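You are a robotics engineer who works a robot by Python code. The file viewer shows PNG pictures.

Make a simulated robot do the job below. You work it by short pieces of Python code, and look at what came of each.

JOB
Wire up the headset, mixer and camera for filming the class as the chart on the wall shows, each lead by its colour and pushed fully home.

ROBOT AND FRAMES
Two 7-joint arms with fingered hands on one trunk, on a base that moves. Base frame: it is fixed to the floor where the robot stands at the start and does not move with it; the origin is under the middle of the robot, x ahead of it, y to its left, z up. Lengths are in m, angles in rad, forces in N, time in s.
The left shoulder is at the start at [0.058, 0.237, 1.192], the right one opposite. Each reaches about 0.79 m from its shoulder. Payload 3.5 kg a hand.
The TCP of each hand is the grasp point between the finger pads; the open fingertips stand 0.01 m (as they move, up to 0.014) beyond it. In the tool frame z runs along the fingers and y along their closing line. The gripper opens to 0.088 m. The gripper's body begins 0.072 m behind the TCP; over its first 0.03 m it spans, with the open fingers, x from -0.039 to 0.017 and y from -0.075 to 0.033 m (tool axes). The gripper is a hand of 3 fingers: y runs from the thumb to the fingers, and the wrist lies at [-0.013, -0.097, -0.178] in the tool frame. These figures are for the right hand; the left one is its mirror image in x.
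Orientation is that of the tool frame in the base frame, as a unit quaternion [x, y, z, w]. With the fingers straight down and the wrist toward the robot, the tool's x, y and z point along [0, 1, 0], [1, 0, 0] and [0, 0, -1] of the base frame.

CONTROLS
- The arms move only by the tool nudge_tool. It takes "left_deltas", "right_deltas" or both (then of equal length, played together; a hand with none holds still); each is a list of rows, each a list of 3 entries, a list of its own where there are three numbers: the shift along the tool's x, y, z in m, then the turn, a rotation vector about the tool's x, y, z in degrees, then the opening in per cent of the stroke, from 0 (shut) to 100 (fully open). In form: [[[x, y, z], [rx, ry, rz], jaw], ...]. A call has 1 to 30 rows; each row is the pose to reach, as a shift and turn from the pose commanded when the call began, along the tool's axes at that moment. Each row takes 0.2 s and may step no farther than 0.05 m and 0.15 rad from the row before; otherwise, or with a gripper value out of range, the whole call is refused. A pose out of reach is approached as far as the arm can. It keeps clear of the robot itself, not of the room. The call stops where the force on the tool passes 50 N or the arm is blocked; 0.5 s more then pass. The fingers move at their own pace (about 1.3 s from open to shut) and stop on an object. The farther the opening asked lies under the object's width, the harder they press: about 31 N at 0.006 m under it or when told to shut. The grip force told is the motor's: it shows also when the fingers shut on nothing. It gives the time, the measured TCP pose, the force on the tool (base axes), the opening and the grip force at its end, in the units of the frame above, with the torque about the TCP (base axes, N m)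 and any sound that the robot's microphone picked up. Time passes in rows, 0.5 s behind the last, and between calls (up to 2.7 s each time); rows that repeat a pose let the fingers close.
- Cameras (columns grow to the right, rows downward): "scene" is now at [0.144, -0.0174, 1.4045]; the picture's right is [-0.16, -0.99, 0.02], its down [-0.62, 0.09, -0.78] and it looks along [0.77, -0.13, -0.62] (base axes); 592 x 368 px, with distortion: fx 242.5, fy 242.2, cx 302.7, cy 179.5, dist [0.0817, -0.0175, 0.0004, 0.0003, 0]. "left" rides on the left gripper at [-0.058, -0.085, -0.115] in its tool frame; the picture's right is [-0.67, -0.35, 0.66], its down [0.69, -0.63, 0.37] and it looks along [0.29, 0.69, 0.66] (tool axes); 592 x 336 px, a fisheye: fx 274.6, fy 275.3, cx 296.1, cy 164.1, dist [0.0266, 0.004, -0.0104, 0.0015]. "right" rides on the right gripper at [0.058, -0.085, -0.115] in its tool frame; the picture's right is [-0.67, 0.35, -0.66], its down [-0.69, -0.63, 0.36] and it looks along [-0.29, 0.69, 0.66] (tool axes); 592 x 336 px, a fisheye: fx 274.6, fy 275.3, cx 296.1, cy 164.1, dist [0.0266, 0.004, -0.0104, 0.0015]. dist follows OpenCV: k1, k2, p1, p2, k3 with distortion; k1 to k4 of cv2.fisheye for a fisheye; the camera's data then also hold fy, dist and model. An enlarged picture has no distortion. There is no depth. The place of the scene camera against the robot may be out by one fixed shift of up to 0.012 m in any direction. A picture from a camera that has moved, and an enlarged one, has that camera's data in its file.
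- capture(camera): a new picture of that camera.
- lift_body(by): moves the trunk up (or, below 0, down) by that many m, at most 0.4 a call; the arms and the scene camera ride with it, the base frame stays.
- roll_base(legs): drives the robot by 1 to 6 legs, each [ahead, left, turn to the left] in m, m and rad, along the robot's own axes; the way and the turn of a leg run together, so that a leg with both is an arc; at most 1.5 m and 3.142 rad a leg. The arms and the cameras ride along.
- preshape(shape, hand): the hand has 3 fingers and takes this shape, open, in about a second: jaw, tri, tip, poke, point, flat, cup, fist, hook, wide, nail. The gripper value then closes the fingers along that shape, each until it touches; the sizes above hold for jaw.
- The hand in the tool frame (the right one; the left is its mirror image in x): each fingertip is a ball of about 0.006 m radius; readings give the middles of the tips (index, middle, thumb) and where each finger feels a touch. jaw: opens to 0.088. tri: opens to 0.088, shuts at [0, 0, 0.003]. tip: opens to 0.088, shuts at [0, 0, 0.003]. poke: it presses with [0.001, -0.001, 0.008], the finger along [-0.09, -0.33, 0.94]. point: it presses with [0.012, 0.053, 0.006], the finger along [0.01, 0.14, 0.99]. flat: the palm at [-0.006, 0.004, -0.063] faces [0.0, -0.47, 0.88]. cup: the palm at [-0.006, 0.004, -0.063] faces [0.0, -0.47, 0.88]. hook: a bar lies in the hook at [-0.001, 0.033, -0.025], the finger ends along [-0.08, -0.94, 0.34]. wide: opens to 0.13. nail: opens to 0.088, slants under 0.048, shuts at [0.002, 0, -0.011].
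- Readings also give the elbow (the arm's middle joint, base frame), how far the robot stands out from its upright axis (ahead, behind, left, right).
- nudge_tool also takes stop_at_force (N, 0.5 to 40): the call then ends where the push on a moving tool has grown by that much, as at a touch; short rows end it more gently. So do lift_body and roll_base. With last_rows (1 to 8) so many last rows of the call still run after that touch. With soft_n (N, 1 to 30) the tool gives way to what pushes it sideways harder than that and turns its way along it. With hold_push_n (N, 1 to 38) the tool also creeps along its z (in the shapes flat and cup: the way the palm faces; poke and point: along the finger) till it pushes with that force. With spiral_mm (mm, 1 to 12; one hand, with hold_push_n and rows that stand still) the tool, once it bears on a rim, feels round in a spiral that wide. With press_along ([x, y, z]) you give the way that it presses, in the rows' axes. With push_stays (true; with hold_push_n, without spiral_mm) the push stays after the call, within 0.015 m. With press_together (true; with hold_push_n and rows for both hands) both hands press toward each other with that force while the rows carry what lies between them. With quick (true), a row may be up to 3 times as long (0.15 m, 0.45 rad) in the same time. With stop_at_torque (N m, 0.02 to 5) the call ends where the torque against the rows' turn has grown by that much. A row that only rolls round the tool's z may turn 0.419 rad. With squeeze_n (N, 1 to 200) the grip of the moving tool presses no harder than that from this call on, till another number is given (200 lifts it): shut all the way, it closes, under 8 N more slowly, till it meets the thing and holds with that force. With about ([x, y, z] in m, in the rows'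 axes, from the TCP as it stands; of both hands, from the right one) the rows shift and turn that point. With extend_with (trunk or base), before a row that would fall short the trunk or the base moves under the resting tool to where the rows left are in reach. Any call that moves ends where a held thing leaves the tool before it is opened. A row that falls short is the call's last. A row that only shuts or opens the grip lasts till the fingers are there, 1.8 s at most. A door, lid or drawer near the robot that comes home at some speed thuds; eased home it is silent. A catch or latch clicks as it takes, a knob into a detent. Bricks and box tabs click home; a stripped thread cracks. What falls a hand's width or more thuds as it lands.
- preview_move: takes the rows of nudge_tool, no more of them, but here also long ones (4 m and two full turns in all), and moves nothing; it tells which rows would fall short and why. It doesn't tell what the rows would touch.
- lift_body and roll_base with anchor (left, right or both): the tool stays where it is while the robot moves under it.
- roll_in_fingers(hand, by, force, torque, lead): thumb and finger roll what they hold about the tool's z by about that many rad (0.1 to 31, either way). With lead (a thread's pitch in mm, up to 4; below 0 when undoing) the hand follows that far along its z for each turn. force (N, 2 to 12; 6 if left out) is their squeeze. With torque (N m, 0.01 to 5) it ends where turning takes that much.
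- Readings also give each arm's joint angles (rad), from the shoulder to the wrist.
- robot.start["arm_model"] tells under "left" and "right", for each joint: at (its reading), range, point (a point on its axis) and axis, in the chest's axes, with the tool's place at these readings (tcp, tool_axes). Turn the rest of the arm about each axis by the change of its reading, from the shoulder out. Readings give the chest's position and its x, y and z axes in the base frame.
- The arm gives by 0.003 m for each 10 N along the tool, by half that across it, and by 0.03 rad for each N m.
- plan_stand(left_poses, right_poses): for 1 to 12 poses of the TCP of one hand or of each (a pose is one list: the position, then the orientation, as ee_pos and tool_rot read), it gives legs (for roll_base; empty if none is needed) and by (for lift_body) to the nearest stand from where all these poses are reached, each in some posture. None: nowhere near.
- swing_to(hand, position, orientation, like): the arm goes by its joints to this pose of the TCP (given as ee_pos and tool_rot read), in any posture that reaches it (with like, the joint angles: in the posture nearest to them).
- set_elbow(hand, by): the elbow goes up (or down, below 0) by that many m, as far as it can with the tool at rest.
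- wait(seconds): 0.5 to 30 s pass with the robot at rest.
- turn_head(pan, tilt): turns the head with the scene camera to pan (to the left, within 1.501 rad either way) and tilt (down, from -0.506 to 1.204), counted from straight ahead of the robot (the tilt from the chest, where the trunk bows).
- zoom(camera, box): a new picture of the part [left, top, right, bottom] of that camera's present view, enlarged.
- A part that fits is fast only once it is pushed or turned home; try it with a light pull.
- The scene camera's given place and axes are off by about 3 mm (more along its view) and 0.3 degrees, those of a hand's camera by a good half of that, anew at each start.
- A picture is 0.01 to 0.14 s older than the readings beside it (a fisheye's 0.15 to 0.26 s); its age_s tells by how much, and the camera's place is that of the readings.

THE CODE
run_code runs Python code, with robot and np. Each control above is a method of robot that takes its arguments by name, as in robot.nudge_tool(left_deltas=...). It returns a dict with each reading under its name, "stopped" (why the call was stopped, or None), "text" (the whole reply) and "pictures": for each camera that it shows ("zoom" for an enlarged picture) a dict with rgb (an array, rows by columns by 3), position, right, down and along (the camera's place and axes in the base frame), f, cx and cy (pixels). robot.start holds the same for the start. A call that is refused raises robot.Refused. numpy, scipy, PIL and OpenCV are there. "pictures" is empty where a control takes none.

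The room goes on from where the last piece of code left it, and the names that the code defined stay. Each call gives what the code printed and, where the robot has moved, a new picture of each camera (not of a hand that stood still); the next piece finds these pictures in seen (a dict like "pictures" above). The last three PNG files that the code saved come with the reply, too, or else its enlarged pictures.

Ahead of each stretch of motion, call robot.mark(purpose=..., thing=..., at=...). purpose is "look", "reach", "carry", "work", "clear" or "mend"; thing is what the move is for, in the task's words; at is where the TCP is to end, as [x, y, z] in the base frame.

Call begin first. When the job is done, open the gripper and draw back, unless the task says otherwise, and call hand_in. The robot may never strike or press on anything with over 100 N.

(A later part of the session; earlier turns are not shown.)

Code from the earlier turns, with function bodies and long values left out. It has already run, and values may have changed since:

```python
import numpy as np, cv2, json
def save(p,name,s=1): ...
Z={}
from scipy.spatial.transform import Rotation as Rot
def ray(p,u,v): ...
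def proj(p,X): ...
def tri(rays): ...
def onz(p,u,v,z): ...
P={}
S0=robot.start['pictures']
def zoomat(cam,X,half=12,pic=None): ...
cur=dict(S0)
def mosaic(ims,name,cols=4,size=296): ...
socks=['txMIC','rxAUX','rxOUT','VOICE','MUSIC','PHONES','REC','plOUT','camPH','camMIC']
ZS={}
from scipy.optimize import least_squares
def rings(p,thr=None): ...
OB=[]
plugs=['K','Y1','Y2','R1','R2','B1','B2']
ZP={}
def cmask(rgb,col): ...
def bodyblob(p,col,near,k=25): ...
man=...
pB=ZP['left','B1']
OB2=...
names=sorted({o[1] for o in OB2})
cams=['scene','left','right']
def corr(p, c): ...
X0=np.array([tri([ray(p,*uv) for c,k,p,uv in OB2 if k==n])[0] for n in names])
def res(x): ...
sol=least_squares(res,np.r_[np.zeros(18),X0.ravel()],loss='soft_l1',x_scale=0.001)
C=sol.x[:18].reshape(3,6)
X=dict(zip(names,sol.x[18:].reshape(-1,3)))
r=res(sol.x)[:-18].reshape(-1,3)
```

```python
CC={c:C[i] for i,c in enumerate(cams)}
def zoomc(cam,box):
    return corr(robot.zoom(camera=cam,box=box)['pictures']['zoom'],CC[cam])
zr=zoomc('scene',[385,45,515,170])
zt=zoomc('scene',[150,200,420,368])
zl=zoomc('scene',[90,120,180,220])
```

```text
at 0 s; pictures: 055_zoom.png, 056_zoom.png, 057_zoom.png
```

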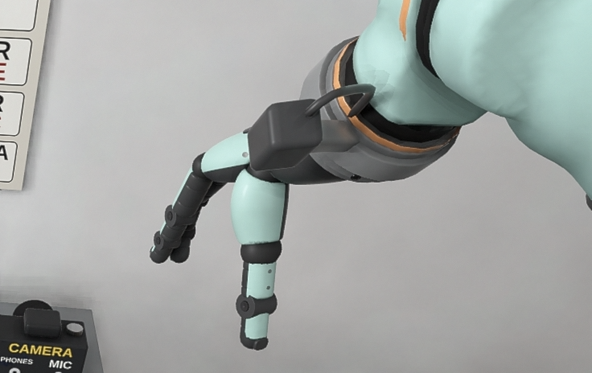

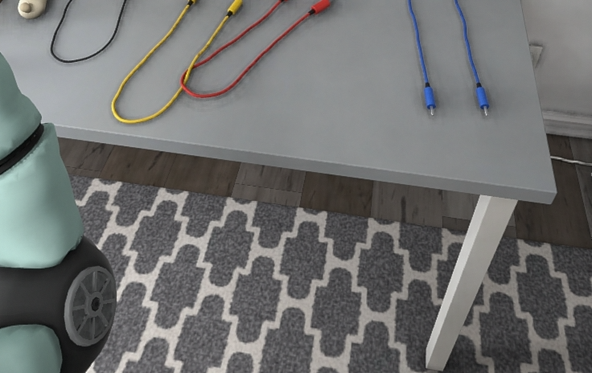

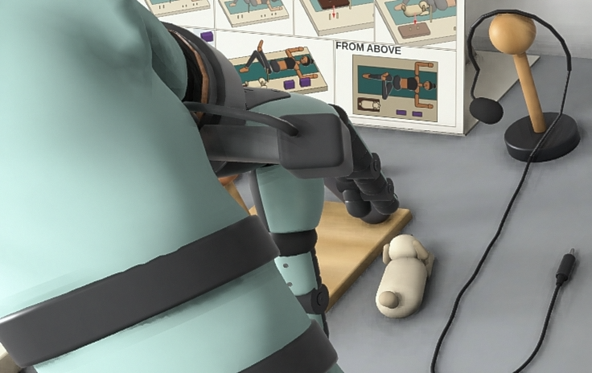

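```python
PH=np.radians(-17.0)
U=np.array([np.cos(PH),np.sin(PH),0]);V=np.array([-np.sin(PH),np.cos(PH),0]);W=np.array([0,0,1.])
def T(x): return np.array([x@U,x@V,x[2]])
def B(t): return t[0]*U+t[1]*V+t[2]*W
ZT=0.799
Zc={k:corr(Z[k],CC['scene' if k in 'abcdef' else ('left' if k=='g' else 'right')]) for k in Z}
for n in socks+['Kt','Kj','Y1','Y2','R1','R2','B1','B2']: print(n,T(X[n]))
print('edge',[T(onz(zt,*p,ZT)) for p in [(60,124),(300,156),(555,192),(521,0)]])
print('leg foot',T(onz(zt,435,368,0)))
def onu(p,u,v,uu):
    o,d=ray(p,u,v);return T(o+d*(uu-o@U)/(d@U))
a=Zc['a'];b=Zc['b']
print('tx',[onu(a,*p,T(X['txMIC'])[0]) for p in [(84,149),(172,156),(109,264),(190,271)]])
print('rx',[onu(a,*p,T(X['rxOUT'])[0]) for p in [(204,172),(347,184),(219,274),(352,285)]])
print('mx',[onu(a,*p,T(X['VOICE'])[0]) for p in [(367,189),(375,288)]],[onu(b,*p,T(X['REC'])[0]) for p in [(201,178),(196,283)]])
print('pl',[onu(b,*p,T(X['plOUT'])[0]) for p in [(233,152),(324,157),(223,288),(308,295)]])
print('cam',[onu(b,*p,T(X['camMIC'])[0]) for p in [(344,174),(519,195),(333,297),(496,312)]])
g=Zc['g'];h=Zc['h']
print('purple top corners')
for pb,pg,ph in [((132,278),(441,112),(273,331)),((160,275),(484,110),(290,343)),((146,319),(456,140),(236,366)),((174,316),(503,139),(252,381))]:
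    Xx,r=tri([ray(b,*pb),ray(h,*ph)]);print(T(Xx),r)
print('purple bottom',T(onz(b,147,351,ZT)),T(onz(b,174,348,ZT)))
def path(p,pts,z=ZT+0.002):
    q=np.array([T(onz(p,u,v,z)) for u,v in pts]);return q,np.linalg.norm(np.diff(q,axis=0),axis=1).sum()
d=Zc['d'];e=Zc['e'];c=Zc['c']
cab={}
cab['Y']=path(d,[(211,120),(175,172),(135,216),(98,255),(74,296),(74,322),(95,336),(125,333),(160,317),(195,280),(215,237),(228,215),(255,180),(284,141)])
cab['R']=path(d,[(382,113),(345,148),(300,183),(255,213),(220,236),(200,258),(207,278),(235,289),(270,284),(300,265),(330,228),(375,187),(435,137)])
cab['B']=path(e,[(255,263),(243,210),(232,150),(222,105),(232,88),(260,82),(290,88),(308,108),(324,150),(331,200),(350,263)])
cab['K']=path(c,[(332,261),(322,295),(300,325),(265,340),(242,338),(235,320),(250,280),(275,238),(295,195),(308,165)])
for k,v in cab.items(): print(k,v[1]);print(v[0][:,:2].round(3).tolist())
print('stand',T(onz(c,321,143,ZT+0.008)),'dog',T(onz(c,210,255,ZT+0.015)),'board',T(onz(c,216,198,ZT+0.01)))
```

```text
txMIC [0.9243 0.4077 0.8384]
rxAUX [0.9236 0.3313 0.8389]
rxOUT [0.9236 0.2832 0.839 ]
VOICE [0.9238 0.2163 0.839 ]
MUSIC [0.9239 0.1701 0.839 ]
PHONES [0.9237 0.124  0.8393]
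REC [0.9238 0.078  0.8393]
plOUT [0.9238 0.0039 0.8394]
camPH [ 0.9235 -0.0711  0.84  ]
camMIC [ 0.9239 -0.1252  0.8397]
Kt [0.7838 0.4357 0.8054]
Kj [0.7326 0.4281 0.8048]
Y1 [0.7584 0.3216 0.8056]
Y2 [0.7437 0.2518 0.8057]
R1 [0.787  0.1738 0.8072]
R2 [0.7624 0.1189 0.8077]
B1 [ 0.6121 -0.0514  0.8051]
B2 [ 0.6225 -0.1207  0.8052]
edge [array([0.5054, 0.4126, 0.799 ]), array([0.5063, 0.1035, 0.799 ]), array([ 0.5048, -0.1959,  0.799 ]), array([ 0.8356, -0.1986,  0.799 ])]
leg foot [ 0.5414 -0.1617  0.    ]
tx [array([0.9243, 0.4382, 0.8973]), array([0.9243, 0.3755, 0.8978]), array([0.9243, 0.4383, 0.8007]), array([0.9243, 0.3771, 0.8014])]
rx [array([0.9236, 0.3542, 0.8877]), array([0.9236, 0.2541, 0.8882]), array([0.9236, 0.3551, 0.8018]), array([0.9236, 0.2567, 0.8034])]
mx [array([0.9238, 0.2405, 0.8856]), array([0.9238, 0.24  , 0.8026])] [array([0.9238, 0.0543, 0.8908]), array([0.9238, 0.0526, 0.8039])]
pl [array([0.9238, 0.0348, 0.9129]), array([ 0.9238, -0.0236,  0.915 ]), array([0.9238, 0.0336, 0.8018]), array([ 0.9238, -0.0253,  0.8028])]
cam [array([ 0.9239, -0.0378,  0.9035]), array([ 0.9239, -0.1496,  0.8992]), array([ 0.9239, -0.0425,  0.8031]), array([ 0.9239, -0.1531,  0.8036])]
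purple top corners
[0.8871 0.0934 0.8298] [np.float64(1.0), np.float64(1.0)]
[0.8912 0.076  0.8332] [np.float64(0.7), np.float64(0.7)]
[0.8292 0.0745 0.838 ] [np.float64(5.9), np.float64(5.9)]
[0.8312 0.0573 0.8415] [np.float64(5.6), np.float64(5.6)]
purple bottom [0.851  0.0786 0.799 ] [0.8569 0.0612 0.799 ]
Y 0.46778356271624216
[[0.739, 0.328], [0.676, 0.335], [0.627, 0.348], [0.587, 0.359], [0.55, 0.36], [0.529, 0.351], [0.521, 0.331], [0.526, 0.312], [0.542, 0.294], [0.576, 0.281], [0.617, 0.28], [0.639, 0.278], [0.678, 0.269], [0.724, 0.259]]
R 0.46135113256448074
[[0.77, 0.186], [0.724, 0.207], [0.68, 0.233], [0.644, 0.258], [0.618, 0.277], [0.596, 0.284], [0.579, 0.273], [0.573, 0.25], [0.581, 0.227], [0.601, 0.21], [0.638, 0.197], [0.685, 0.173], [0.748, 0.136]]
B 0.45144472304717975
[[0.642, -0.048], [0.693, -0.039], [0.758, -0.028], [0.812, -0.018], [0.836, -0.027], [0.849, -0.051], [0.844, -0.078], [0.82, -0.093], [0.77, -0.104], [0.714, -0.107], [0.652, -0.118]]
K 0.485722347253456
[[0.73, 0.43], [0.676, 0.417], [0.63, 0.42], [0.604, 0.446], [0.603, 0.471], [0.626, 0.492], [0.686, 0.508], [0.759, 0.517], [0.844, 0.534], [0.911, 0.548]]
stand [0.9571 0.5496 0.807 ] dog [0.7054 0.5651 0.814 ] board [0.8123 0.6235 0.809 ]
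at 0 s; pictures: none, as the robot has not moved
```

```python
Pb=B([0.87,0.075,0.812])
zb={}
for cam in cams:
    u,v=proj(S0[cam],Pb);print(cam,u,v)
    zb[cam]=zoomc(cam,[int(u-10),max(0,int(v-10)),int(u+10),int(v+10)])
```

```text
scene 313.4154662420429 181.86488818400758
left 451.6744284758467 5.353364527375561
right 214.34790865086973 104.31731424428904
at 0 s; pictures: 058_zoom.png, 059_zoom.png, 060_zoom.png
```

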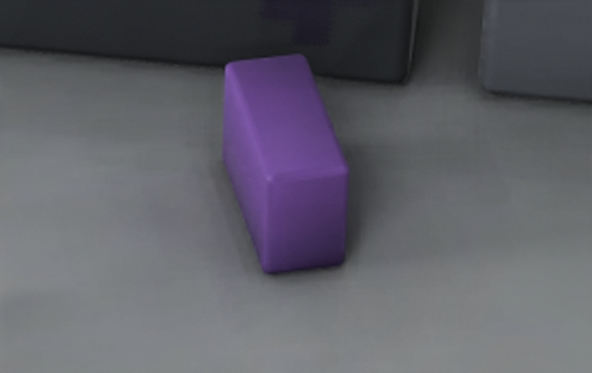

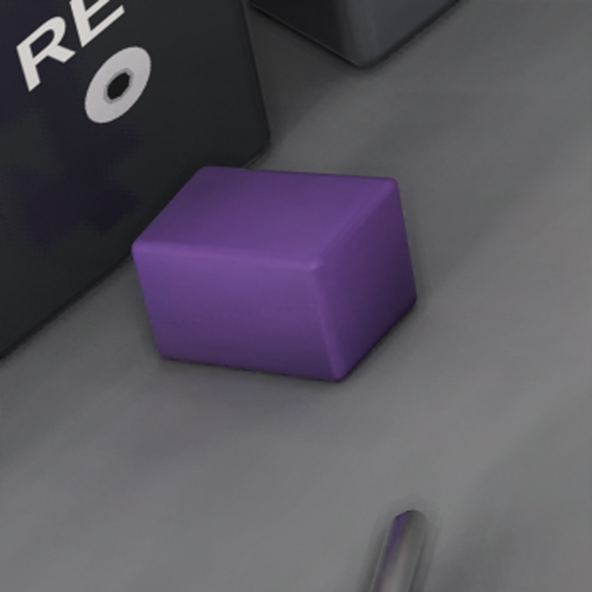

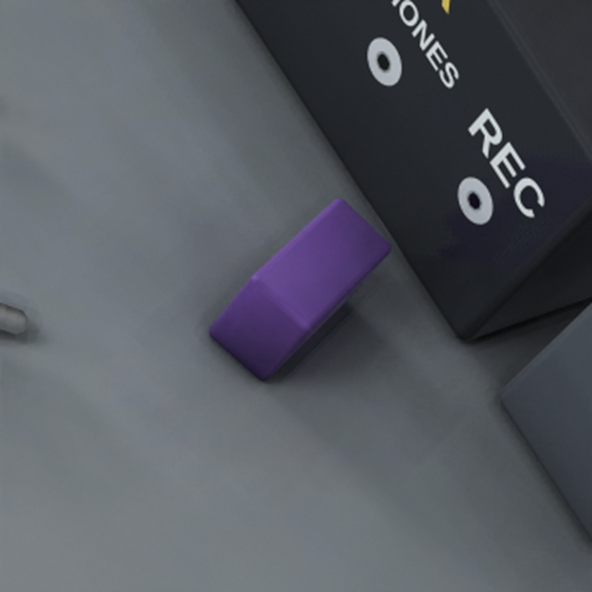

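```python
for nm,ps,pl,pr in [('top far L',(224,63),(131,245),(340,197)),('top far R',(304,54),(203,166),(392,247)),('top near L',(270,178),(316,266),(254,276)),('top near R',(348,168),(398,178),(306,331)),('bot near L',(265,273),(338,381),(208,333)),('bot near R',(345,264),(418,301),(264,381))]:
    Xx,r=tri([ray(zb['scene'],*ps),ray(zb['left'],*pl),ray(zb['right'],*pr)]);print(nm,T(Xx),r)
```

```text
top far L [0.8907 0.094  0.8284] [np.float64(0.4), np.float64(0.2), np.float64(0.3)]
top far R [0.8973 0.0761 0.8281] [np.float64(0.2), np.float64(0.1), np.float64(0.1)]
top near L [0.8495 0.079  0.8278] [np.float64(0.3), np.float64(0.6), np.float64(0.4)]
top near R [0.8545 0.0612 0.8285] [np.float64(0.6), np.float64(0.2), np.float64(0.5)]
bot near L [0.8498 0.079  0.7991] [np.float64(0.2), np.float64(0.1), np.float64(0.1)]
bot near R [0.856  0.061  0.7991] [np.float64(0.3), np.float64(0.6), np.float64(0.5)]
at 0 s; pictures: none, as the robot has not moved
```

```python
def Rgrip(hand,yaw,al,roll=0.):
    # plug points along yaw (base frame); hand leans back by al; camera on the lead's side
    f=np.array([np.cos(yaw),np.sin(yaw),0]);l=np.array([-np.sin(yaw),np.cos(yaw),0])
    z=np.sin(al)*f-np.cos(al)*W
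    y=l if hand=='right' else -l
    R=np.array([np.cross(y,z),y,z]).T
    return Rot.from_rotvec(f*roll).as_matrix()@R
def pose(p,R): return list(map(float,p))+list(map(float,Rot.from_matrix(R).as_quat()))
al=np.radians(15)
Lp=[pose(X[k]-0.018*U,Rgrip('left',PH,al)) for k in ['txMIC','rxOUT','VOICE']]+[pose(X['R2'],Rgrip('left',np.radians(-56),al))]
Rp=[pose(X[k]-0.018*U,Rgrip('right',PH,al)) for k in ['MUSIC','REC','plOUT','camMIC']]+[pose(X['Y1'],Rgrip('right',np.radians(-26),al)),pose(X['B1'],Rgrip('right',np.radians(171),al))]
for kw in [dict(left_poses=Lp),dict(right_poses=Rp[:5]),dict(left_poses=Lp,right_poses=Rp[:5]),dict(right_poses=Rp)]:
    try: print(robot.plan_stand(**kw))
    except Exception as e: print(e)
zbr=robot.zoom(camera='right',box=[0,230,110,336])['pictures']['zoom']
zbl=robot.zoom(camera='left',box=[490,230,592,336])['pictures']['zoom']
for cam,uv in [('right',(25,290)),('right',(45,312)),('left',(560,310)),('left',(590,280))]:
    print(cam,[onz(S0[cam],*uv,z) for z in (0,0.15,0.3)])
```

```text
{'stopped': None, 'text': 'legs: [[0.375, 0.0, 0.0], [0.0, 0.0, -0.262]]\nby: -0.1', 'legs': [[0.375, 0.0, 0.0], [0.0, 0.0, -0.262]], 'by': -0.1, 'pictures': {}}
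{'stopped': None, 'text': 'legs: [[0.3, 0.0, 0.0]]\nby: -0.1', 'legs': [[0.3, 0.0, 0.0]], 'by': -0.1, 'pictures': {}}
{'stopped': None, 'text': 'legs: [[0.375, 0.075, 0.0], [0.0, 0.0, -0.262]]\nby: -0.1', 'legs': [[0.375, 0.075, 0.0], [0.0, 0.0, -0.262]], 'by': -0.1, 'pictures': {}}
{'stopped': None, 'text': 'legs: [[0.225, 0.0, 0.0]]\nby: -0.2', 'legs': [[0.225, 0.0, 0.0]], 'by': -0.2, 'pictures': {}}
right [array([ 0.1826, -0.0437,  0.    ]), array([ 0.2091, -0.0654,  0.15  ]), array([ 0.2355, -0.087 ,  0.3   ])]
right [array([ 0.1717, -0.1602,  0.    ]), array([ 0.1994, -0.1683,  0.15  ]), array([ 0.2271, -0.1765,  0.3   ])]
left [array([0.1872, 0.0262, 0.    ]), array([0.2186, 0.0397, 0.15  ]), array([0.2501, 0.0532, 0.3   ])]
left [array([ 0.1861, -0.1331,  0.    ]), array([ 0.2177, -0.0998,  0.15  ]), array([ 0.2493, -0.0666,  0.3   ])]
at 0 s; pictures: scene, 065_zoom.png, 066_zoom.png
```

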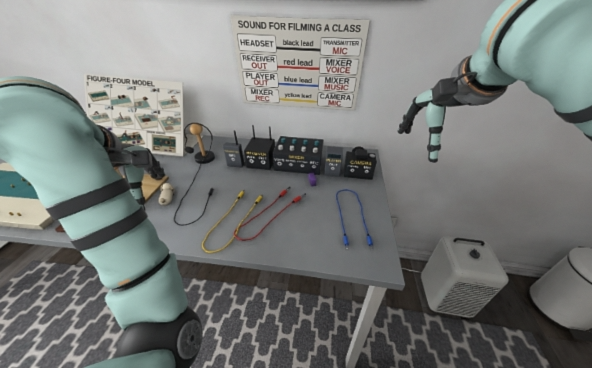

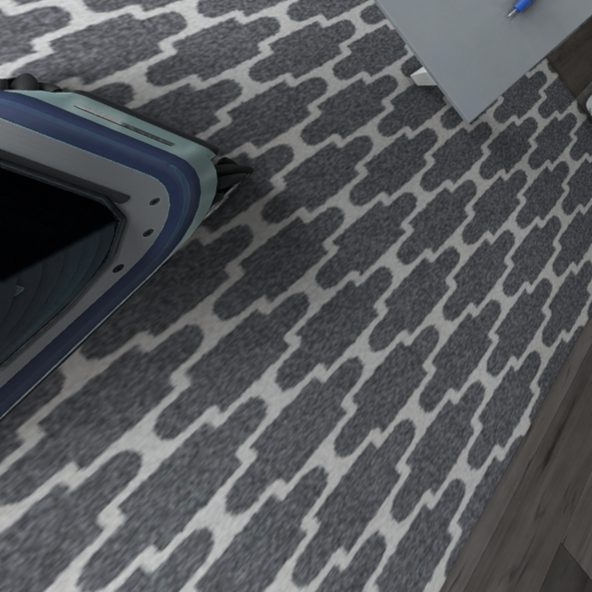

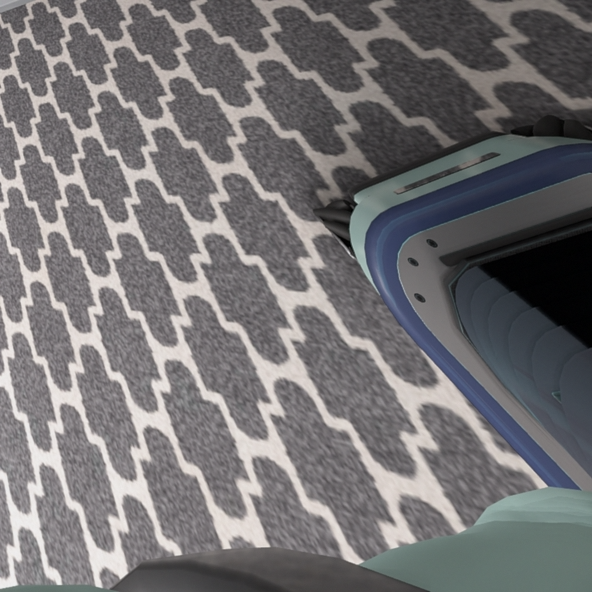

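```python
AM=robot.start['arm_model']
def _rot(a,t):
    K=np.array([[0,-a[2],a[1]],[a[2],0,-a[0]],[-a[1],a[0],0]]);return np.eye(3)+np.sin(t)*K+(1-np.cos(t))*K@K
ARM={}
for hnd in AM:
    m=AM[hnd];ax=np.array(m['axis']);ax/=np.linalg.norm(ax,axis=1)[:,None]
    Rt=np.array(m['tool_axes']).T;uu,_,vv=np.linalg.svd(Rt)
    ARM[hnd]=dict(q0=np.array(m['at']),rng=np.array(m['range']),pt=np.array(m['point']),ax=ax,tcp=np.array(m['tcp']),R=uu@vv)
def fk(hnd,q,jac=False):
    m=ARM[hnd];R=np.eye(3);t=np.zeros(3);pts=[];axs=[]
    for i in range(7):
        pts.append(R@m['pt'][i]+t);axs.append(R@m['ax'][i])
        Ri=_rot(m['ax'][i],q[i]-m['q0'][i]);ti=m['pt'][i]-Ri@m['pt'][i]
        t=R@ti+t;R=R@Ri
    p=R@m['tcp']+t;Rt=R@m['R']
    if jac:
        J=np.array([np.r_[np.cross(a,p-o),a] for a,o in zip(axs,pts)]).T
        return p,Rt,J,np.array(pts)
    return p,Rt,np.array(pts)
def ik(hnd,p,R,q,it=120,center=0.0):
    m=ARM[hnd];q=np.array(q,float);lo,hi=m['rng'].T
    for _ in range(it):
        pc,Rc,J,_p=fk(hnd,q,True)
        e=np.r_[p-pc,0.25*Rot.from_matrix(R@Rc.T).as_rotvec()];J=J.copy();J[3:]*=0.25
        Ji=J.T@np.linalg.inv(J@J.T+1e-4*np.eye(6))
        dq=Ji@e
        if center:
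            g=np.exp(-(q-lo)/0.25)-np.exp(-(hi-q)/0.25)
            dq+=center*(np.eye(7)-np.linalg.pinv(J)@J)@g
        n=np.abs(dq).max()
        if n>0.25:dq*=0.25/n
        q=np.clip(q+dq,lo,hi)
        if np.linalg.norm(e)<1e-4 and n<2e-3:break
    return q,np.linalg.norm(e)
def chest_of(r): return np.array(r['chest position']),np.array(r['chest axes']).T
cp0,cR0=chest_of(robot.start)
for hnd in ARM:
    p,R,pts=fk(hnd,robot.start[hnd+'_joint angles']);print(cp0+cR0@p,robot.start[hnd+'_ee_pos'],cp0+cR0@pts[3],robot.start[hnd+'_elbow'])
def stand(u,v,yaw,dz):
    Rz=Rot.from_euler('z',yaw).as_matrix();return B([u,v,0])+Rz@cp0+[0,0,dz],Rz@cR0
rng=np.random.default_rng(0)
def sols(hnd,p,R,st,n=25):
    cp,cR=st;out=[];lo,hi=ARM[hnd]['rng'].T
    for i in range(n):
        q,e=ik(hnd,cR.T@(p-cp),cR.T@R,ARM[hnd]['q0'] if i==0 else rng.uniform(lo,hi),center=0.5)
        if e<1e-3 and not any(np.abs(q-o[0]).max()<0.4 for o in out):
            out.append((q,min((q-lo).min(),(hi-q).min()),T(cp+cR@fk(hnd,q)[2][3]),i))
    return out
st=stand(0.33,0.15,PH,-0.1)
for hnd,ps in (('left',Lp),('right',Rp)):
    for ps_ in ps:
        print(hnd,T(np.array(ps_[:3])))
        for s in sols(hnd,np.array(ps_[:3]),Rot.from_quat(ps_[3:]).as_matrix(),st,12): print('   ',s[0].round(2),round(s[1],2),s[2].round(2),s[3])
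```

```text
[0.5225 0.1942 1.0926] [0.5264, 0.1932, 1.0944] [0.2888 0.1287 1.0298] [0.2894, 0.1311, 1.0283]
[ 0.4929 -0.2876  1.1724] [0.4976, -0.289, 1.1731] [ 0.2353 -0.4825  1.196 ] [0.238, -0.4828, 1.1955]
left [0.9063 0.4077 0.8384]
    [ 0.84  0.7  -0.22  1.27  1.94 -1.81 -0.79] 0.92 [0.6  0.54 0.94] 0
    [ 1.7  -0.06  2.05  1.29 -0.2  -2.19 -1.81] 0.35 [0.68 0.3  1.07] 3
    [ 1.01  0.99 -0.78  1.28 -1.7   1.36  1.39] 1.16 [0.6  0.59 1.01] 4
    [ 1.89  0.95 -2.46  1.28 -2.68 -0.85 -1.97] 0.11 [0.64 0.53 1.19] 8
left [0.9056 0.2832 0.839 ]
    [ 0.94  0.6  -0.47  1.37  1.79 -1.59 -0.62] 1.01 [0.62 0.51 0.95] 0
    [ 1.48  0.94 -1.54  1.39 -1.19  0.81  1.71] 1.03 [0.65 0.54 1.1 ] 1
    [ 1.16  0.84 -0.97  1.38 -1.76  1.17  1.75] 1.1 [0.64 0.54 1.02] 2
    [ 0.98 -0.14  0.58  1.37  2.46  2.46  0.55] 0.26 [0.61 0.32 0.9 ] 9
left [0.9058 0.2163 0.839 ]
    [ 1.04  0.54 -0.64  1.34  1.73 -1.45 -0.55] 0.94 [0.64 0.48 0.96] 0
    [ 1.95 -0.39  2.31  1.34  1.61  1.76  0.23] 0.01 [0.63 0.19 1.1 ] 4
    [ 1.25  0.72 -1.08  1.35 -1.79  1.09  1.91] 1.08 [0.66 0.51 1.03] 6
left [0.7624 0.1189 0.8077]
    [ 1.03  0.46 -0.87  1.56  1.98 -1.56 -0.82] 0.86 [0.64 0.45 0.94] 0
    [ 2.06  0.4  -2.37  1.56 -2.52 -0.66 -2.3 ] 0.2 [0.68 0.36 1.2 ] 5
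    [ 0.71 -0.21 -0.07  1.54  2.67  2.69  0.37] 0.17 [0.55 0.3  0.85] 11
right [0.9059 0.1701 0.839 ]
    [ 1.22  0.43 -0.87  1.22  1.7  -1.26 -0.49] 0.83 [ 0.67 -0.13  0.99] 0
    [ 1.64  0.57 -1.67  1.23 -1.21  0.67  2.03] 0.9 [ 0.69 -0.13  1.11] 1
    [ 1.38  0.53 -1.19  1.22 -1.79  1.01  2.06] 0.93 [ 0.68 -0.14  1.04] 3
right [0.9058 0.078  0.8393]
    [ 1.03  0.55 -0.63  1.34  1.74 -1.46 -0.55] 0.95 [ 0.64 -0.18  0.96] 0
    [ 1.24  0.74 -1.07  1.36 -1.78  1.1   1.9 ] 1.08 [ 0.66 -0.21  1.03] 1
    [ 1.94 -0.39  2.3   1.35  1.6   1.78  0.21] 0.02 [0.63 0.11 1.1 ] 5
    [ 0.99 -0.23  0.51  1.34  2.53  2.3   0.74] 0.17 [0.61 0.01 0.91] 7
right [0.9058 0.0039 0.8394]
    [ 0.92  0.61 -0.44  1.37  1.81 -1.62 -0.63] 1.02 [ 0.62 -0.21  0.94] 0
    [ 1.97  0.75 -2.46  1.37 -2.61 -0.63 -1.97] 0.11 [ 0.67 -0.17  1.2 ] 2
    [ 1.45  0.97 -1.51  1.39 -1.21  0.84  1.68] 1.06 [ 0.65 -0.25  1.1 ] 3
    [ 0.97 -0.12  0.59  1.37  2.45  2.49  0.52] 0.28 [ 0.62 -0.03  0.9 ] 6
    [ 1.14  0.86 -0.95  1.38 -1.75  1.19  1.72] 1.11 [ 0.63 -0.25  1.02] 10
right [ 0.9059 -0.1252  0.8397]
    [ 0.83  0.72 -0.19  1.24  1.96 -1.85 -0.82] 0.9 [ 0.6  -0.25  0.94] 0
    [ 1.08  1.07 -0.94  1.26 -1.53  1.29  1.34] 1.23 [ 0.6  -0.3   1.04] 3
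    [ 1.87  0.98 -2.45  1.25 -2.69 -0.89 -1.97] 0.11 [ 0.64 -0.24  1.18] 4
    [ 1.69 -0.01  2.05  1.26  1.37  2.21 -0.25] 0.39 [ 0.68 -0.01  1.07] 6
    [0.95 0.17 0.64 1.25 2.5  2.66 0.27] 0.2 [ 0.63 -0.11  0.91] 8
    [ 1.35  1.15 -1.44  1.27 -1.08  1.06  1.26] 1.12 [ 0.61 -0.3   1.09] 11
right [0.7584 0.3216 0.8056]
    [ 1.37  0.23 -1.32  1.52  1.18 -1.08  0.47] 0.63 [ 0.68 -0.05  1.  ] 0
    [ 1.19  0.16 -1.12  1.52 -2.71  1.26  2.81] 0.15 [ 0.66 -0.05  0.96] 4
    [ 2.4  -0.19 -2.51  1.5  -0.85 -0.32 -2.79] 0.05 [0.59 0.12 1.22] 10
right [ 0.6121 -0.0514  0.8051]
    [ 1.75  0.77 -1.96  2.27 -2.16  1.94 -0.65] 0.25 [ 0.67 -0.18  1.15] 1
at 0 s; pictures: none, as the robot has not moved
```

```python
def track(hnd,poses,q,st,center=0.3):
    cp,cR=st;lo,hi=ARM[hnd]['rng'].T;mm=9;em=0;qs=[];el=[]
    for p,R in poses:
        q,e=ik(hnd,cR.T@(p-cp),cR.T@R,q,it=12,center=center);em=max(em,e);mm=min(mm,(q-lo).min(),(hi-q).min());qs.append(q);el.append(T(cp+cR@fk(hnd,q)[2][3]))
    return np.array(qs),mm,em,np.array(el)
def bluepath(hnd,k,s,al_,dirn=+1,flip=False):
    y0=np.radians(171);y1=PH+(2*np.pi if dirn>0 else 0);out=[]
    for t in np.linspace(0,1,30):
        p=X[k]*(1-t)+(X[s]-0.018*U)*t+W*0.08*np.sin(np.pi*t)
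        R=Rgrip(hnd if not flip else ('left' if hnd=='right' else 'right'),y0+(y1-y0)*t,al_)
        out.append((p,R))
    return out
for (u,v,dz) in [(0.30,0.14,-0.1),(0.30,0.14,-0.03),(0.27,0.14,-0.1)]:
  st=stand(u,v,PH,dz);print('STAND',u,v,dz)
  for hnd,k,s,dirn,flip in [('right','B1','MUSIC',1,False),('right','B2','plOUT',1,False),('right','B1','MUSIC',-1,False)]:
    path_=bluepath(hnd,k,s,al,dirn,flip)
    for sl in sols(hnd,*path_[0],st,30):
        qs,mm,em,el=track(hnd,path_,sl[0],st)
        print(hnd,k,dirn,qs[0].round(2),qs[-1].round(2),round(mm,2),round(em,4),el[0].round(2))
```

```text
STAND 0.3 0.14 -0.1
right B1 1 [ 1.76  0.75 -1.95  2.15 -2.14  1.96 -0.75] [ 1.52  0.36 -1.29  0.77 -1.47  1.02 -3.  ] 0.0 0.3876 [ 0.65 -0.18  1.15]
right B1 1 [ 1.61  0.79 -1.78  2.15  2.35 -2.19 -2.48] [ 1.52  0.36 -1.29  0.77 -1.47  1.02 -3.  ] 0.0 0.6317 [ 0.64 -0.2   1.11]
right B2 1 [ 1.74  0.97 -2.02  2.21 -2.27  1.95 -0.89] [ 1.36  0.7  -1.13  0.9  -1.48  1.21 -3.  ] 0.0 0.4649 [ 0.62 -0.24  1.16]
right B2 1 [ 1.49  1.04 -1.72  2.21  2.25 -2.3  -2.58] [ 0.96  0.31 -0.06  1.17  1.57 -1.92 -0.69] 0.0 0.7598 [ 0.6  -0.28  1.11]
right B1 -1 [ 1.61  0.79 -1.78  2.15  2.35 -2.19 -2.48] [ 1.26  0.31 -0.78  0.98  1.7  -1.3  -0.62] 0.0 0.0702 [ 0.64 -0.2   1.11]
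right B1 -1 [ 1.79  0.74 -1.98  2.15 -2.1   1.91 -0.73] [ 1.51  0.45 -1.38  0.99 -1.47  0.92  1.89] 0.36 0.0 [ 0.65 -0.18  1.16]
STAND 0.3 0.14 -0.03
right B1 1 [ 1.39  0.72 -1.76  2.02  2.17 -2.23 -2.48] [ 1.78  0.21 -2.42  0.83 -2.58 -0.62 -1.7 ] 0.0 0.3151 [ 0.64 -0.2   1.12]
right B1 1 [ 1.64  0.64 -2.03  2.02 -2.2   1.83 -0.67] [ 1.78  0.21 -2.42  0.83 -2.58 -0.62 -1.7 ] 0.13 0.0001 [ 0.66 -0.16  1.17]
right B2 1 [ 1.59  0.86 -2.06  2.08 -2.35  1.84 -0.8 ] [ 1.75  0.6  -2.4   1.07 -2.58 -0.7  -1.97] 0.1 0.0 [ 0.63 -0.23  1.18]
right B2 1 [ 0.14 -0.29 -0.04  2.04  0.85  2.74  2.86] [ 1.09 -0.19  0.91  1.07  2.45  2.08  0.53] 0.12 0.0 [ 0.38 -0.01  0.87]
right B2 1 [ 0.14 -0.35 -0.    2.04 -0.1  -2.59  1.93] [ 0.96  0.5  -0.5   1.06  1.74 -1.45 -0.91] 0.06 0.0 [0.38 0.   0.87]
right B2 1 [ 1.26  0.95 -1.67  2.08  2.06 -2.3  -2.6 ] [ 1.75  0.6  -2.4   1.07 -2.58 -0.7  -1.97] 0.0 0.3179 [ 0.6  -0.27  1.11]
right B1 -1 [ 1.61  0.65 -2.01  2.02 -2.23  1.87 -0.69] [ 1.35  0.34 -1.25  0.83 -1.6   0.91  1.78] 0.49 0.0 [ 0.65 -0.17  1.17]
right B1 -1 [ 1.39  0.72 -1.76  2.02  2.17 -2.23 -2.47] [ 1.2   0.24 -0.83  0.83  1.68 -1.15 -0.81] 0.0 0.0002 [ 0.64 -0.2   1.12]
STAND 0.27 0.14 -0.1
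right B1 1 [ 1.6   0.79 -1.75  2.05  2.35 -2.24 -2.55] [ 1.57  0.14 -1.18  0.24 -1.41  1.17 -3.  ] 0.0 0.5929 [ 0.61 -0.21  1.11]
right B1 1 [ 1.8   0.74 -1.98  2.04 -2.11  1.92 -0.84] [ 1.57  0.14 -1.18  0.24 -1.41  1.17 -3.  ] 0.0 0.4868 [ 0.62 -0.18  1.16]
right B2 1 [ 1.46  1.02 -1.66  2.1   2.27 -2.35 -2.64] [ 1.46  0.44 -1.1   0.3  -1.45  1.39 -3.  ] 0.0 0.7108 [ 0.58 -0.27  1.1 ]
right B2 1 [ 1.74  0.96 -2.    2.1  -2.27  1.95 -0.99] [ 1.46  0.45 -1.1   0.32 -1.45  1.39 -3.  ] 0.0 0.5518 [ 0.59 -0.24  1.16]
right B1 -1 [ 1.77  0.75 -1.95  2.05 -2.14  1.97 -0.86] [ 1.54  0.32 -1.37  0.68 -1.36  1.01  1.65] 0.47 0.0 [ 0.62 -0.18  1.15]
at 0 s; pictures: none, as the robot has not moved
```

```python
for (u,v,dz) in [(0.31,0.14,-0.08)]:
  st=stand(u,v,PH,dz);print('STAND',u,v,dz)
  for hnd in ['right','left']:
   for flip in (False,True):
    for k,s in [('B1','MUSIC'),('B2','plOUT')]:
     S=sols(hnd,*bluepath(hnd,k,s,al,1,flip)[0],st,24)
     for dirn in (1,-1):
      path_=bluepath(hnd,k,s,al,dirn,flip)
      for sl in S:
        qs,mm,em,el=track(hnd,path_,sl[0],st)
        if em<0.002: print(hnd,'flip' if flip else 'A',k,dirn,qs[0].round(2),qs[-1].round(2),round(mm,2),round(np.abs(np.diff(qs,axis=0)).max(),2),el[0].round(2),el[-1].round(2))
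```

```text
STAND 0.31 0.14 -0.08
right A B1 -1 [ 1.72  0.72 -1.97  2.15 -2.17  1.93 -0.69] [ 1.45  0.45 -1.33  1.03 -1.57  0.9   1.94] 0.36 0.16 [ 0.66 -0.18  1.15] [ 0.67 -0.12  1.07]
right A B2 1 [ 1.69  0.95 -2.03  2.21 -2.31  1.92 -0.83] [ 1.89  0.68 -2.43  1.23 -2.59 -0.68 -1.94] 0.06 0.35 [ 0.63 -0.24  1.16] [ 0.66 -0.16  1.19]
right A B2 -1 [ 1.69  0.95 -2.03  2.21 -2.31  1.92 -0.83] [ 1.32  0.85 -1.3   1.24 -1.4   0.97  1.64] 0.3 0.16 [ 0.63 -0.24  1.16] [ 0.63 -0.24  1.07]
right flip B2 1 [ 0.46  1.23 -0.59  1.96 -1.74  1.63  1.62] [ 1.78  0.4  -1.98  1.13 -2.21  1.77 -0.93] 0.56 0.12 [ 0.46 -0.37  1.01] [ 0.67 -0.08  1.14]
right flip B2 1 [ 1.    1.45 -1.33  1.98 -1.3   1.2   1.6 ] [ 1.78  0.4  -1.98  1.13 -2.21  1.77 -0.93] 0.54 0.12 [ 0.5  -0.37  1.1 ] [ 0.67 -0.08  1.14]
right flip B2 -1 [ 0.38  1.12 -0.43  1.95  2.37 -1.8  -0.44] [ 1.   -0.22  0.09  1.11  0.03 -2.34  2.62] 0.18 0.49 [ 0.45 -0.36  0.98] [0.59 0.01 0.93]
left flip B1 1 [ 2.1   0.01 -2.17  1.56 -2.14 -0.17 -1.69] [ 1.75  0.02 -1.95  0.64 -2.19  1.89 -1.12] 0.32 0.22 [0.63 0.23 1.2 ] [0.65 0.26 1.1 ]
left flip B1 1 [ 1.72  0.19 -1.78  1.58 -1.6   0.42 -2.93] [ 1.75  0.02 -1.95  0.64 -2.19  1.89 -1.12] 0.08 0.34 [0.67 0.3  1.11] [0.65 0.26 1.1 ]
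at 0 s; pictures: none, as the robot has not moved
```

```python
robot.mark(purpose='look',thing='the table edge and the leads',at=[0.4976,-0.289,1.1731])
r=robot.turn_head(pan=0.0,tilt=0.97)
print(r['text'])
p=corr(robot.capture(camera='scene')['pictures']['scene'],CC['scene'])
print(p['position'],p['along'])
for z in (0.3,0.6,0.8,1.0): print(z,onz(p,300,367,z))
robot.zoom(camera='left',box=[130,40,330,320])
```

```text
time_s: 1.3
left_ee_pos: [0.5267, 0.1933, 1.0942]
left_tool_rot: [0.708, 0.707, 0.0, -0.002]
left_force: [-0.6, 0.1, -0.3]
left_torque: [0.0, -0.02, -0.02]
left_finger_gap: 0.0876
left_grasp_force: 0.1
left_shape: jaw
left_fingertips: [[-0.0044, 0.0485, 0.0024], [0.0088, 0.0502, 0.0024], [-0.0004, -0.0497, 0.0009]]
left_joint angles: [1.084, -0.244, 0.473, 1.953, 0.789, -2.822, 0.913]
left_elbow: [0.2894, 0.1311, 1.0283]
right_ee_pos: [0.4978, -0.2889, 1.1729]
right_tool_rot: [0.707, 0.707, 0.0, -0.001]
right_force: [-0.2, -0.3, -0.5]
right_torque: [0.0, -0.01, 0.0]
right_finger_gap: 0.0874
right_grasp_force: 0.0
right_shape: jaw
right_fingertips: [[0.0052, 0.049, 0.0022], [-0.0084, 0.0501, 0.0035], [0.0001, -0.0499, 0.0012]]
right_joint angles: [1.131, 1.26, -0.382, 1.951, 1.951, -2.093, 1.499]
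right_elbow: [0.2332, -0.4791, 1.1942]
trunk travel left (down, up): [-0.262, 0.193]
robot x, y, heading: [0.0003, -0.0016, -0.001]
stands out: [0.59, 0.23, 0.317, 0.559]
chest position: [0.0035, -0.0012, 1.193]
chest axes: [[0.9948, 0.0001, -0.1023], [0.0, 1.0, 0.0012], [0.1023, -0.0012, 0.9948]]
head pan, tilt: [0.002, 0.969]
[ 0.1189 -0.0073  1.3615] [ 0.4796  0.0054 -0.8775]
0.3 [-0.0301  0.0058  0.3   ]
0.6 [0.012  0.0021 0.6   ]
0.8 [ 0.0401 -0.0004  0.8   ]
1.0 [ 0.0682 -0.0029  1.    ]
at 1 s; pictures: scene, 070_zoom.png
```

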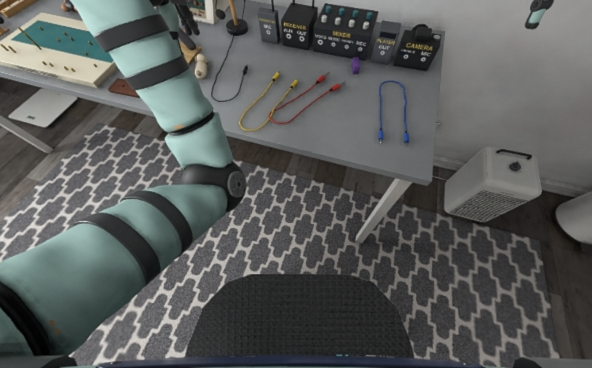

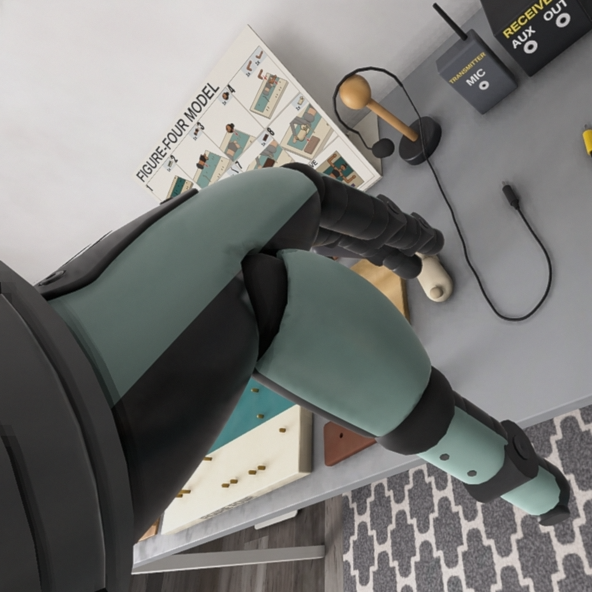

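```python
keyL=[(k,X[k]-0.018*U,Rgrip('left',PH,al)) for k in ['txMIC','rxOUT','VOICE','REC']]+[('R2',X['R2'],Rgrip('left',np.radians(-56),al)),('R1',X['R1'],Rgrip('left',np.radians(-42),al)),('K',(X['Kt']+X['Kj'])/2,Rgrip('left',np.radians(-9),al)),('Y1',X['Y1'],Rgrip('left',np.radians(-26),al))]
keyR=[(k,X[k]-0.018*U,Rgrip('right',PH,al)) for k in ['MUSIC','plOUT','camMIC']]+[('Y2',X['Y2'],Rgrip('right',np.radians(-30),al))]
for (u,v,dz) in [(0.305,0.14,0),(0.305,0.14,-0.06),(0.305,0.14,-0.12)]:
    st=stand(u,v,PH,dz);cp,cR=st;print(u,v,dz)
    for hnd,ks in(('left',keyL),('right',keyR)):
        for k,p,R in ks:
            for seed in ([[0.94,0.6,-0.47,1.37,1.79,-1.59,-0.62]] if hnd=='left' else [[0.94,0.6,-0.47,1.37,1.79,-1.59,-0.62],[1.45,0.45,-1.33,1.03,-1.57,0.9,1.94]]):
                q,e=ik(hnd,cR.T@(p-cp),cR.T@R,seed,center=0.3)
                print('  ',hnd,k,q.round(2),round(e,4),T(cp+cR@fk(hnd,q)[2][3]).round(2))
```

```text
0.305 0.14 0
   left txMIC [ 0.88  0.61 -0.33  0.88  1.86 -1.57 -1.2 ] 0.0 [0.59 0.51 1.03]
   left rxOUT [ 0.9   0.46 -0.45  1.02  1.68 -1.43 -0.99] 0.0 [0.6  0.46 1.02]
   left VOICE [ 0.98  0.39 -0.6   0.99  1.65 -1.3  -0.91] 0.0 [0.61 0.43 1.03]
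   left REC [ 1.25  0.13 -0.94  0.64  1.75 -1.01 -0.92] 0.0 [0.64 0.33 1.07]
   left R2 [ 0.91  0.33 -0.84  1.25  1.87 -1.51 -1.14] 0.0 [0.59 0.42 1.  ]
   left R1 [ 0.8   0.42 -0.71  1.35  1.76 -1.46 -1.02] 0.0 [0.57 0.45 0.99]
   left K [ 0.29  0.83 -0.24  1.66  1.74 -1.36 -0.92] 0.0 [0.43 0.59 0.98]
   left Y1 [ 0.46  0.68 -0.43  1.66  1.74 -1.48 -0.93] 0.0 [0.48 0.55 0.97]
   right MUSIC [ 1.18  0.23 -0.89  0.78  1.7  -1.07 -0.88] 0.0 [ 0.64 -0.08  1.06]
   right MUSIC [ 1.32  0.31 -1.31  0.78 -1.52  0.85  1.73] 0.0 [ 0.65 -0.09  1.1 ]
   right plOUT [ 0.91  0.45 -0.45  1.02  1.67 -1.43 -0.98] 0.0 [ 0.6  -0.18  1.02]
   right plOUT [ 1.19  0.7  -1.25  1.04 -1.41  0.93  1.49] 0.0 [ 0.63 -0.21  1.1 ]
   right camMIC [ 0.87  0.61 -0.34  0.89  1.86 -1.57 -1.19] 0.0 [ 0.59 -0.23  1.03]
   right camMIC [ 1.12  0.86 -1.19  0.9  -1.28  1.13  1.1 ] 0.0 [ 0.6  -0.26  1.11]
   right Y2 [ 0.99  0.26 -1.2   1.5   0.93 -1.05  0.29] 0.0 [ 0.6  -0.11  1.01]
   right Y2 [ 0.94  0.24 -1.14  1.5  -2.81  1.09  2.79] 0.0 [ 0.59 -0.11  0.99]
0.305 0.14 -0.06
   left txMIC [ 0.9   0.69 -0.34  1.03  1.94 -1.66 -1.02] 0.0 [0.59 0.53 0.99]
   left rxOUT [ 0.95  0.53 -0.45  1.15  1.75 -1.54 -0.81] 0.0001 [0.6  0.48 0.98]
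   left VOICE [ 1.02  0.44 -0.55  1.13  1.67 -1.44 -0.74] 0.0 [0.62 0.44 0.98]
   left REC [ 1.29  0.23 -0.92  0.84  1.72 -1.13 -0.71] 0.0 [0.65 0.35 1.03]
   left R2 [ 0.96  0.38 -0.79  1.39  1.94 -1.61 -0.97] 0.0 [0.6  0.43 0.96]
   left R1 [ 0.85  0.47 -0.67  1.48  1.83 -1.58 -0.84] 0.0 [0.58 0.46 0.94]
   left K [ 0.32  0.93 -0.21  1.78  1.83 -1.43 -0.76] 0.0001 [0.44 0.61 0.95]
   left Y1 [ 0.52  0.77 -0.41  1.78  1.83 -1.55 -0.76] 0.0 [0.5  0.57 0.93]
   right MUSIC [ 1.22  0.3  -0.84  0.95  1.69 -1.2  -0.69] 0.0 [ 0.64 -0.1   1.02]
   right MUSIC [ 1.42  0.41 -1.33  0.96 -1.55  0.89  1.88] 0.0 [ 0.66 -0.11  1.07]
   right plOUT [ 0.96  0.52 -0.46  1.15  1.74 -1.53 -0.8 ] 0.0001 [ 0.61 -0.19  0.98]
   right plOUT [ 1.28  0.8  -1.26  1.17 -1.43  0.98  1.6 ] 0.0 [ 0.63 -0.23  1.08]
   right camMIC [ 0.9   0.69 -0.35  1.04  1.94 -1.66 -1.01] 0.0 [ 0.59 -0.25  0.99]
   right camMIC [ 1.19  0.97 -1.2   1.05 -1.3   1.17  1.21] 0.0001 [ 0.6  -0.28  1.08]
   right Y2 [ 1.08  0.31 -1.15  1.63  1.04 -1.2   0.38] 0.0 [ 0.62 -0.11  0.97]
   right Y2 [ 1.04  0.29 -1.11  1.63 -2.79  1.24  2.81] 0.0 [ 0.61 -0.11  0.96]
0.305 0.14 -0.12
   left txMIC [ 0.97  0.76 -0.35  1.11  2.03 -1.75 -0.88] 0.0 [0.59 0.54 0.96]
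   left rxOUT [ 1.03  0.59 -0.46  1.23  1.84 -1.63 -0.67] 0.0 [0.61 0.49 0.95]
   left VOICE [ 1.09  0.48 -0.52  1.21  1.74 -1.57 -0.6 ] 0.0 [0.63 0.45 0.95]
   left REC [ 1.35  0.28 -0.86  0.95  1.73 -1.26 -0.57] 0.0 [0.66 0.36 0.99]
   left R2 [ 1.04  0.42 -0.75  1.48  2.03 -1.7  -0.82] 0.0 [0.62 0.43 0.92]
   left R1 [ 0.93  0.52 -0.64  1.57  1.93 -1.67 -0.69] 0.0 [0.6  0.47 0.91]
   left K [ 0.38  1.02 -0.17  1.87  1.94 -1.51 -0.62] 0.0 [0.45 0.63 0.92]
   left Y1 [ 0.61  0.85 -0.39  1.87  1.95 -1.63 -0.61] 0.0 [0.51 0.58 0.9 ]
   right MUSIC [ 1.28  0.34 -0.78  1.04  1.71 -1.33 -0.56] 0.0 [ 0.65 -0.11  0.98]
   right MUSIC [ 1.51  0.48 -1.32  1.05 -1.55  0.97  1.95] 0.0 [ 0.67 -0.12  1.05]
   right plOUT [ 1.03  0.58 -0.47  1.23  1.83 -1.62 -0.66] 0.0 [ 0.62 -0.2   0.95]
   right plOUT [ 1.37  0.87 -1.26  1.25 -1.43  1.06  1.66] 0.0 [ 0.63 -0.24  1.05]
   right camMIC [ 0.97  0.76 -0.36  1.12  2.03 -1.75 -0.87] 0.0 [ 0.59 -0.26  0.96]
   right camMIC [ 1.29  1.05 -1.21  1.14 -1.31  1.23  1.28] 0.0 [ 0.6  -0.29  1.05]
   right Y2 [ 1.18  0.35 -1.1   1.72  1.18 -1.33  0.47] 0.0 [ 0.64 -0.12  0.95]
   right Y2 [ 1.15  0.33 -1.06  1.72 -2.74  1.37  2.82] 0.0 [ 0.63 -0.11  0.94]
at 1 s; pictures: none, as the robot has not moved
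```

```python
tgt=B([0.303,0.14,0]);th=PH+0.001
s_,c_=np.sin(th)/th,(1-np.cos(th))/th
a_,l_=np.linalg.solve([[s_,-c_],[c_,s_]],tgt[:2]-[0.0003,-0.0016])
print(a_,l_,th)
robot.mark(purpose='reach',thing='the black lead',at=B([0.83,0.333,1.094]).tolist())
r=robot.roll_base(legs=[[float(a_),float(l_),float(th)]])
print(r['text'])
xy=r['robot x, y, heading'];print(T(np.array([xy[0],xy[1],0])))
```

```text
0.3210479251864875 0.0954013311645212 -0.29570597283903605
time_s: 3.4
left_ee_pos: [0.8956, 0.0731, 1.0931]
left_tool_rot: [0.806, 0.592, 0.0, -0.001]
left_force: [0.7, -0.6, 1.0]
left_torque: [0.0, 0.03, 0.01]
left_finger_gap: 0.0876
left_grasp_force: 0.1
left_shape: jaw
left_fingertips: [[-0.0044, 0.0485, 0.0024], [0.0088, 0.0502, 0.0024], [-0.0004, -0.0497, 0.0009]]
left_joint angles: [1.087, -0.257, 0.48, 1.967, 0.787, -2.836, 0.911]
left_elbow: [0.6452, 0.0788, 1.0304]
right_ee_pos: [0.7224, -0.3762, 1.1735]
right_tool_rot: [0.806, 0.591, 0.0, -0.002]
right_force: [-0.4, 0.8, 0.1]
right_torque: [0.02, 0.03, -0.01]
right_finger_gap: 0.0875
right_grasp_force: 0.0
right_shape: jaw
right_fingertips: [[0.0052, 0.049, 0.0022], [-0.0084, 0.0501, 0.0035], [0.0001, -0.0499, 0.0012]]
right_joint angles: [1.127, 1.269, -0.379, 1.962, 1.96, -2.091, 1.504]
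right_elbow: [0.4094, -0.4844, 1.1973]
trunk travel left (down, up): [-0.262, 0.193]
robot x, y, heading: [0.3338, 0.0449, -0.306]
stands out: [0.592, 0.256, 0.318, 0.559]
chest position: [0.3422, 0.0447, 1.1908]
chest axes: [[0.9484, -0.2987, -0.1063], [0.3004, 0.9538, 0.0], [0.1014, -0.0319, 0.9943]]
head pan, tilt: [0.002, 0.969]
[0.3061 0.1405 0.    ]
at 3 s; pictures: scene, right, left
```

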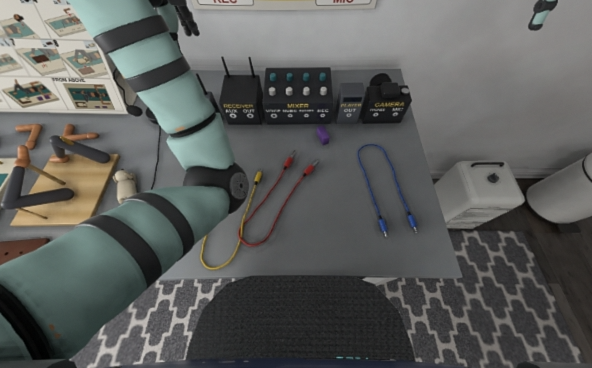

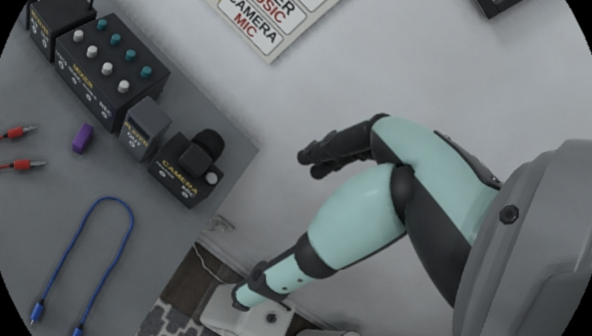

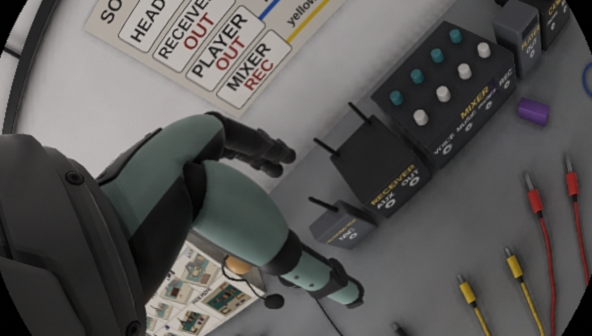

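```python
LAST=r
def cap(cam): return robot.capture(camera=cam)['pictures'][cam]
def zraw(cam,pic,Xp,half=12,c=None):
    u,v=proj(corr(pic,CC[cam] if c is None else c),Xp);H,Wd=pic['rgb'].shape[:2]
    if not(2<u<Wd-2 and 2<v<H-2): return None
    b=[max(0,u-half),max(0,v-half),min(Wd,u+half),min(H,v+half)]
    return robot.zoom(camera=cam,box=[int(round(x)) for x in b])['pictures']['zoom']
def ringobs(cam,keys,tol=0.006,show=False):
    pic=cap(cam);out=[]
    for k in keys:
        z=zraw(cam,pic,X[k])
        if z is None: continue
        pr=proj(corr(z,CC[cam]),X[k]);dist=np.linalg.norm(X[k]-z['position']);best=None
        for thr in (None,150,120,170):
            rs=[q for q in rings(z,thr) if np.linalg.norm(q[0]-pr)*dist/z['f']<tol and 0.009<max(q[1])*dist/z['f']<0.024]
            if rs: best=min(rs,key=lambda q:np.linalg.norm(q[0]-pr));break
        if best is not None:
            out.append((cam,k,z,best[0]))
            if show: print(cam,k,((best[0]-pr)*dist/z['f']*1000).round(1),round(max(best[1])*dist/z['f']*1000,1))
    return out
OB3=[]
for cam in cams: OB3+=ringobs(cam,socks,tol=0.012,show=True)
```

```text
scene rxAUX [-0.4  3.8] 19.4
scene rxOUT [-0.3  3.8] 18.7
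scene VOICE [-0.3  3.7] 18.0
scene MUSIC [-0.2  3.7] 13.5
scene PHONES [-0.1  3.8] 13.4
scene REC [0.1 3.7] 13.7
scene plOUT [0.5 3.6] 14.2
scene camPH [0.5 3.7] 15.0
scene camMIC [0.9 3.8] 15.7
left txMIC [-2.5 -6.7] 13.5
left rxAUX [-3.3 -6.3] 18.3
left rxOUT [-3.6 -5.9] 19.2
left VOICE [-4.  -5.4] 21.5
left MUSIC [-4.4 -5.1] 18.3
left PHONES [-5.3 -4.7] 20.6
left REC [-5.8 -4.4] 23.8
right plOUT [ 9.9 -2.9] 17.4
right camPH [ 8.1 -3. ] 15.4
right camMIC [ 6.9 -2.8] 14.5
at 3 s; pictures: 104_zoom.png, 105_zoom.png, 106_zoom.png
```

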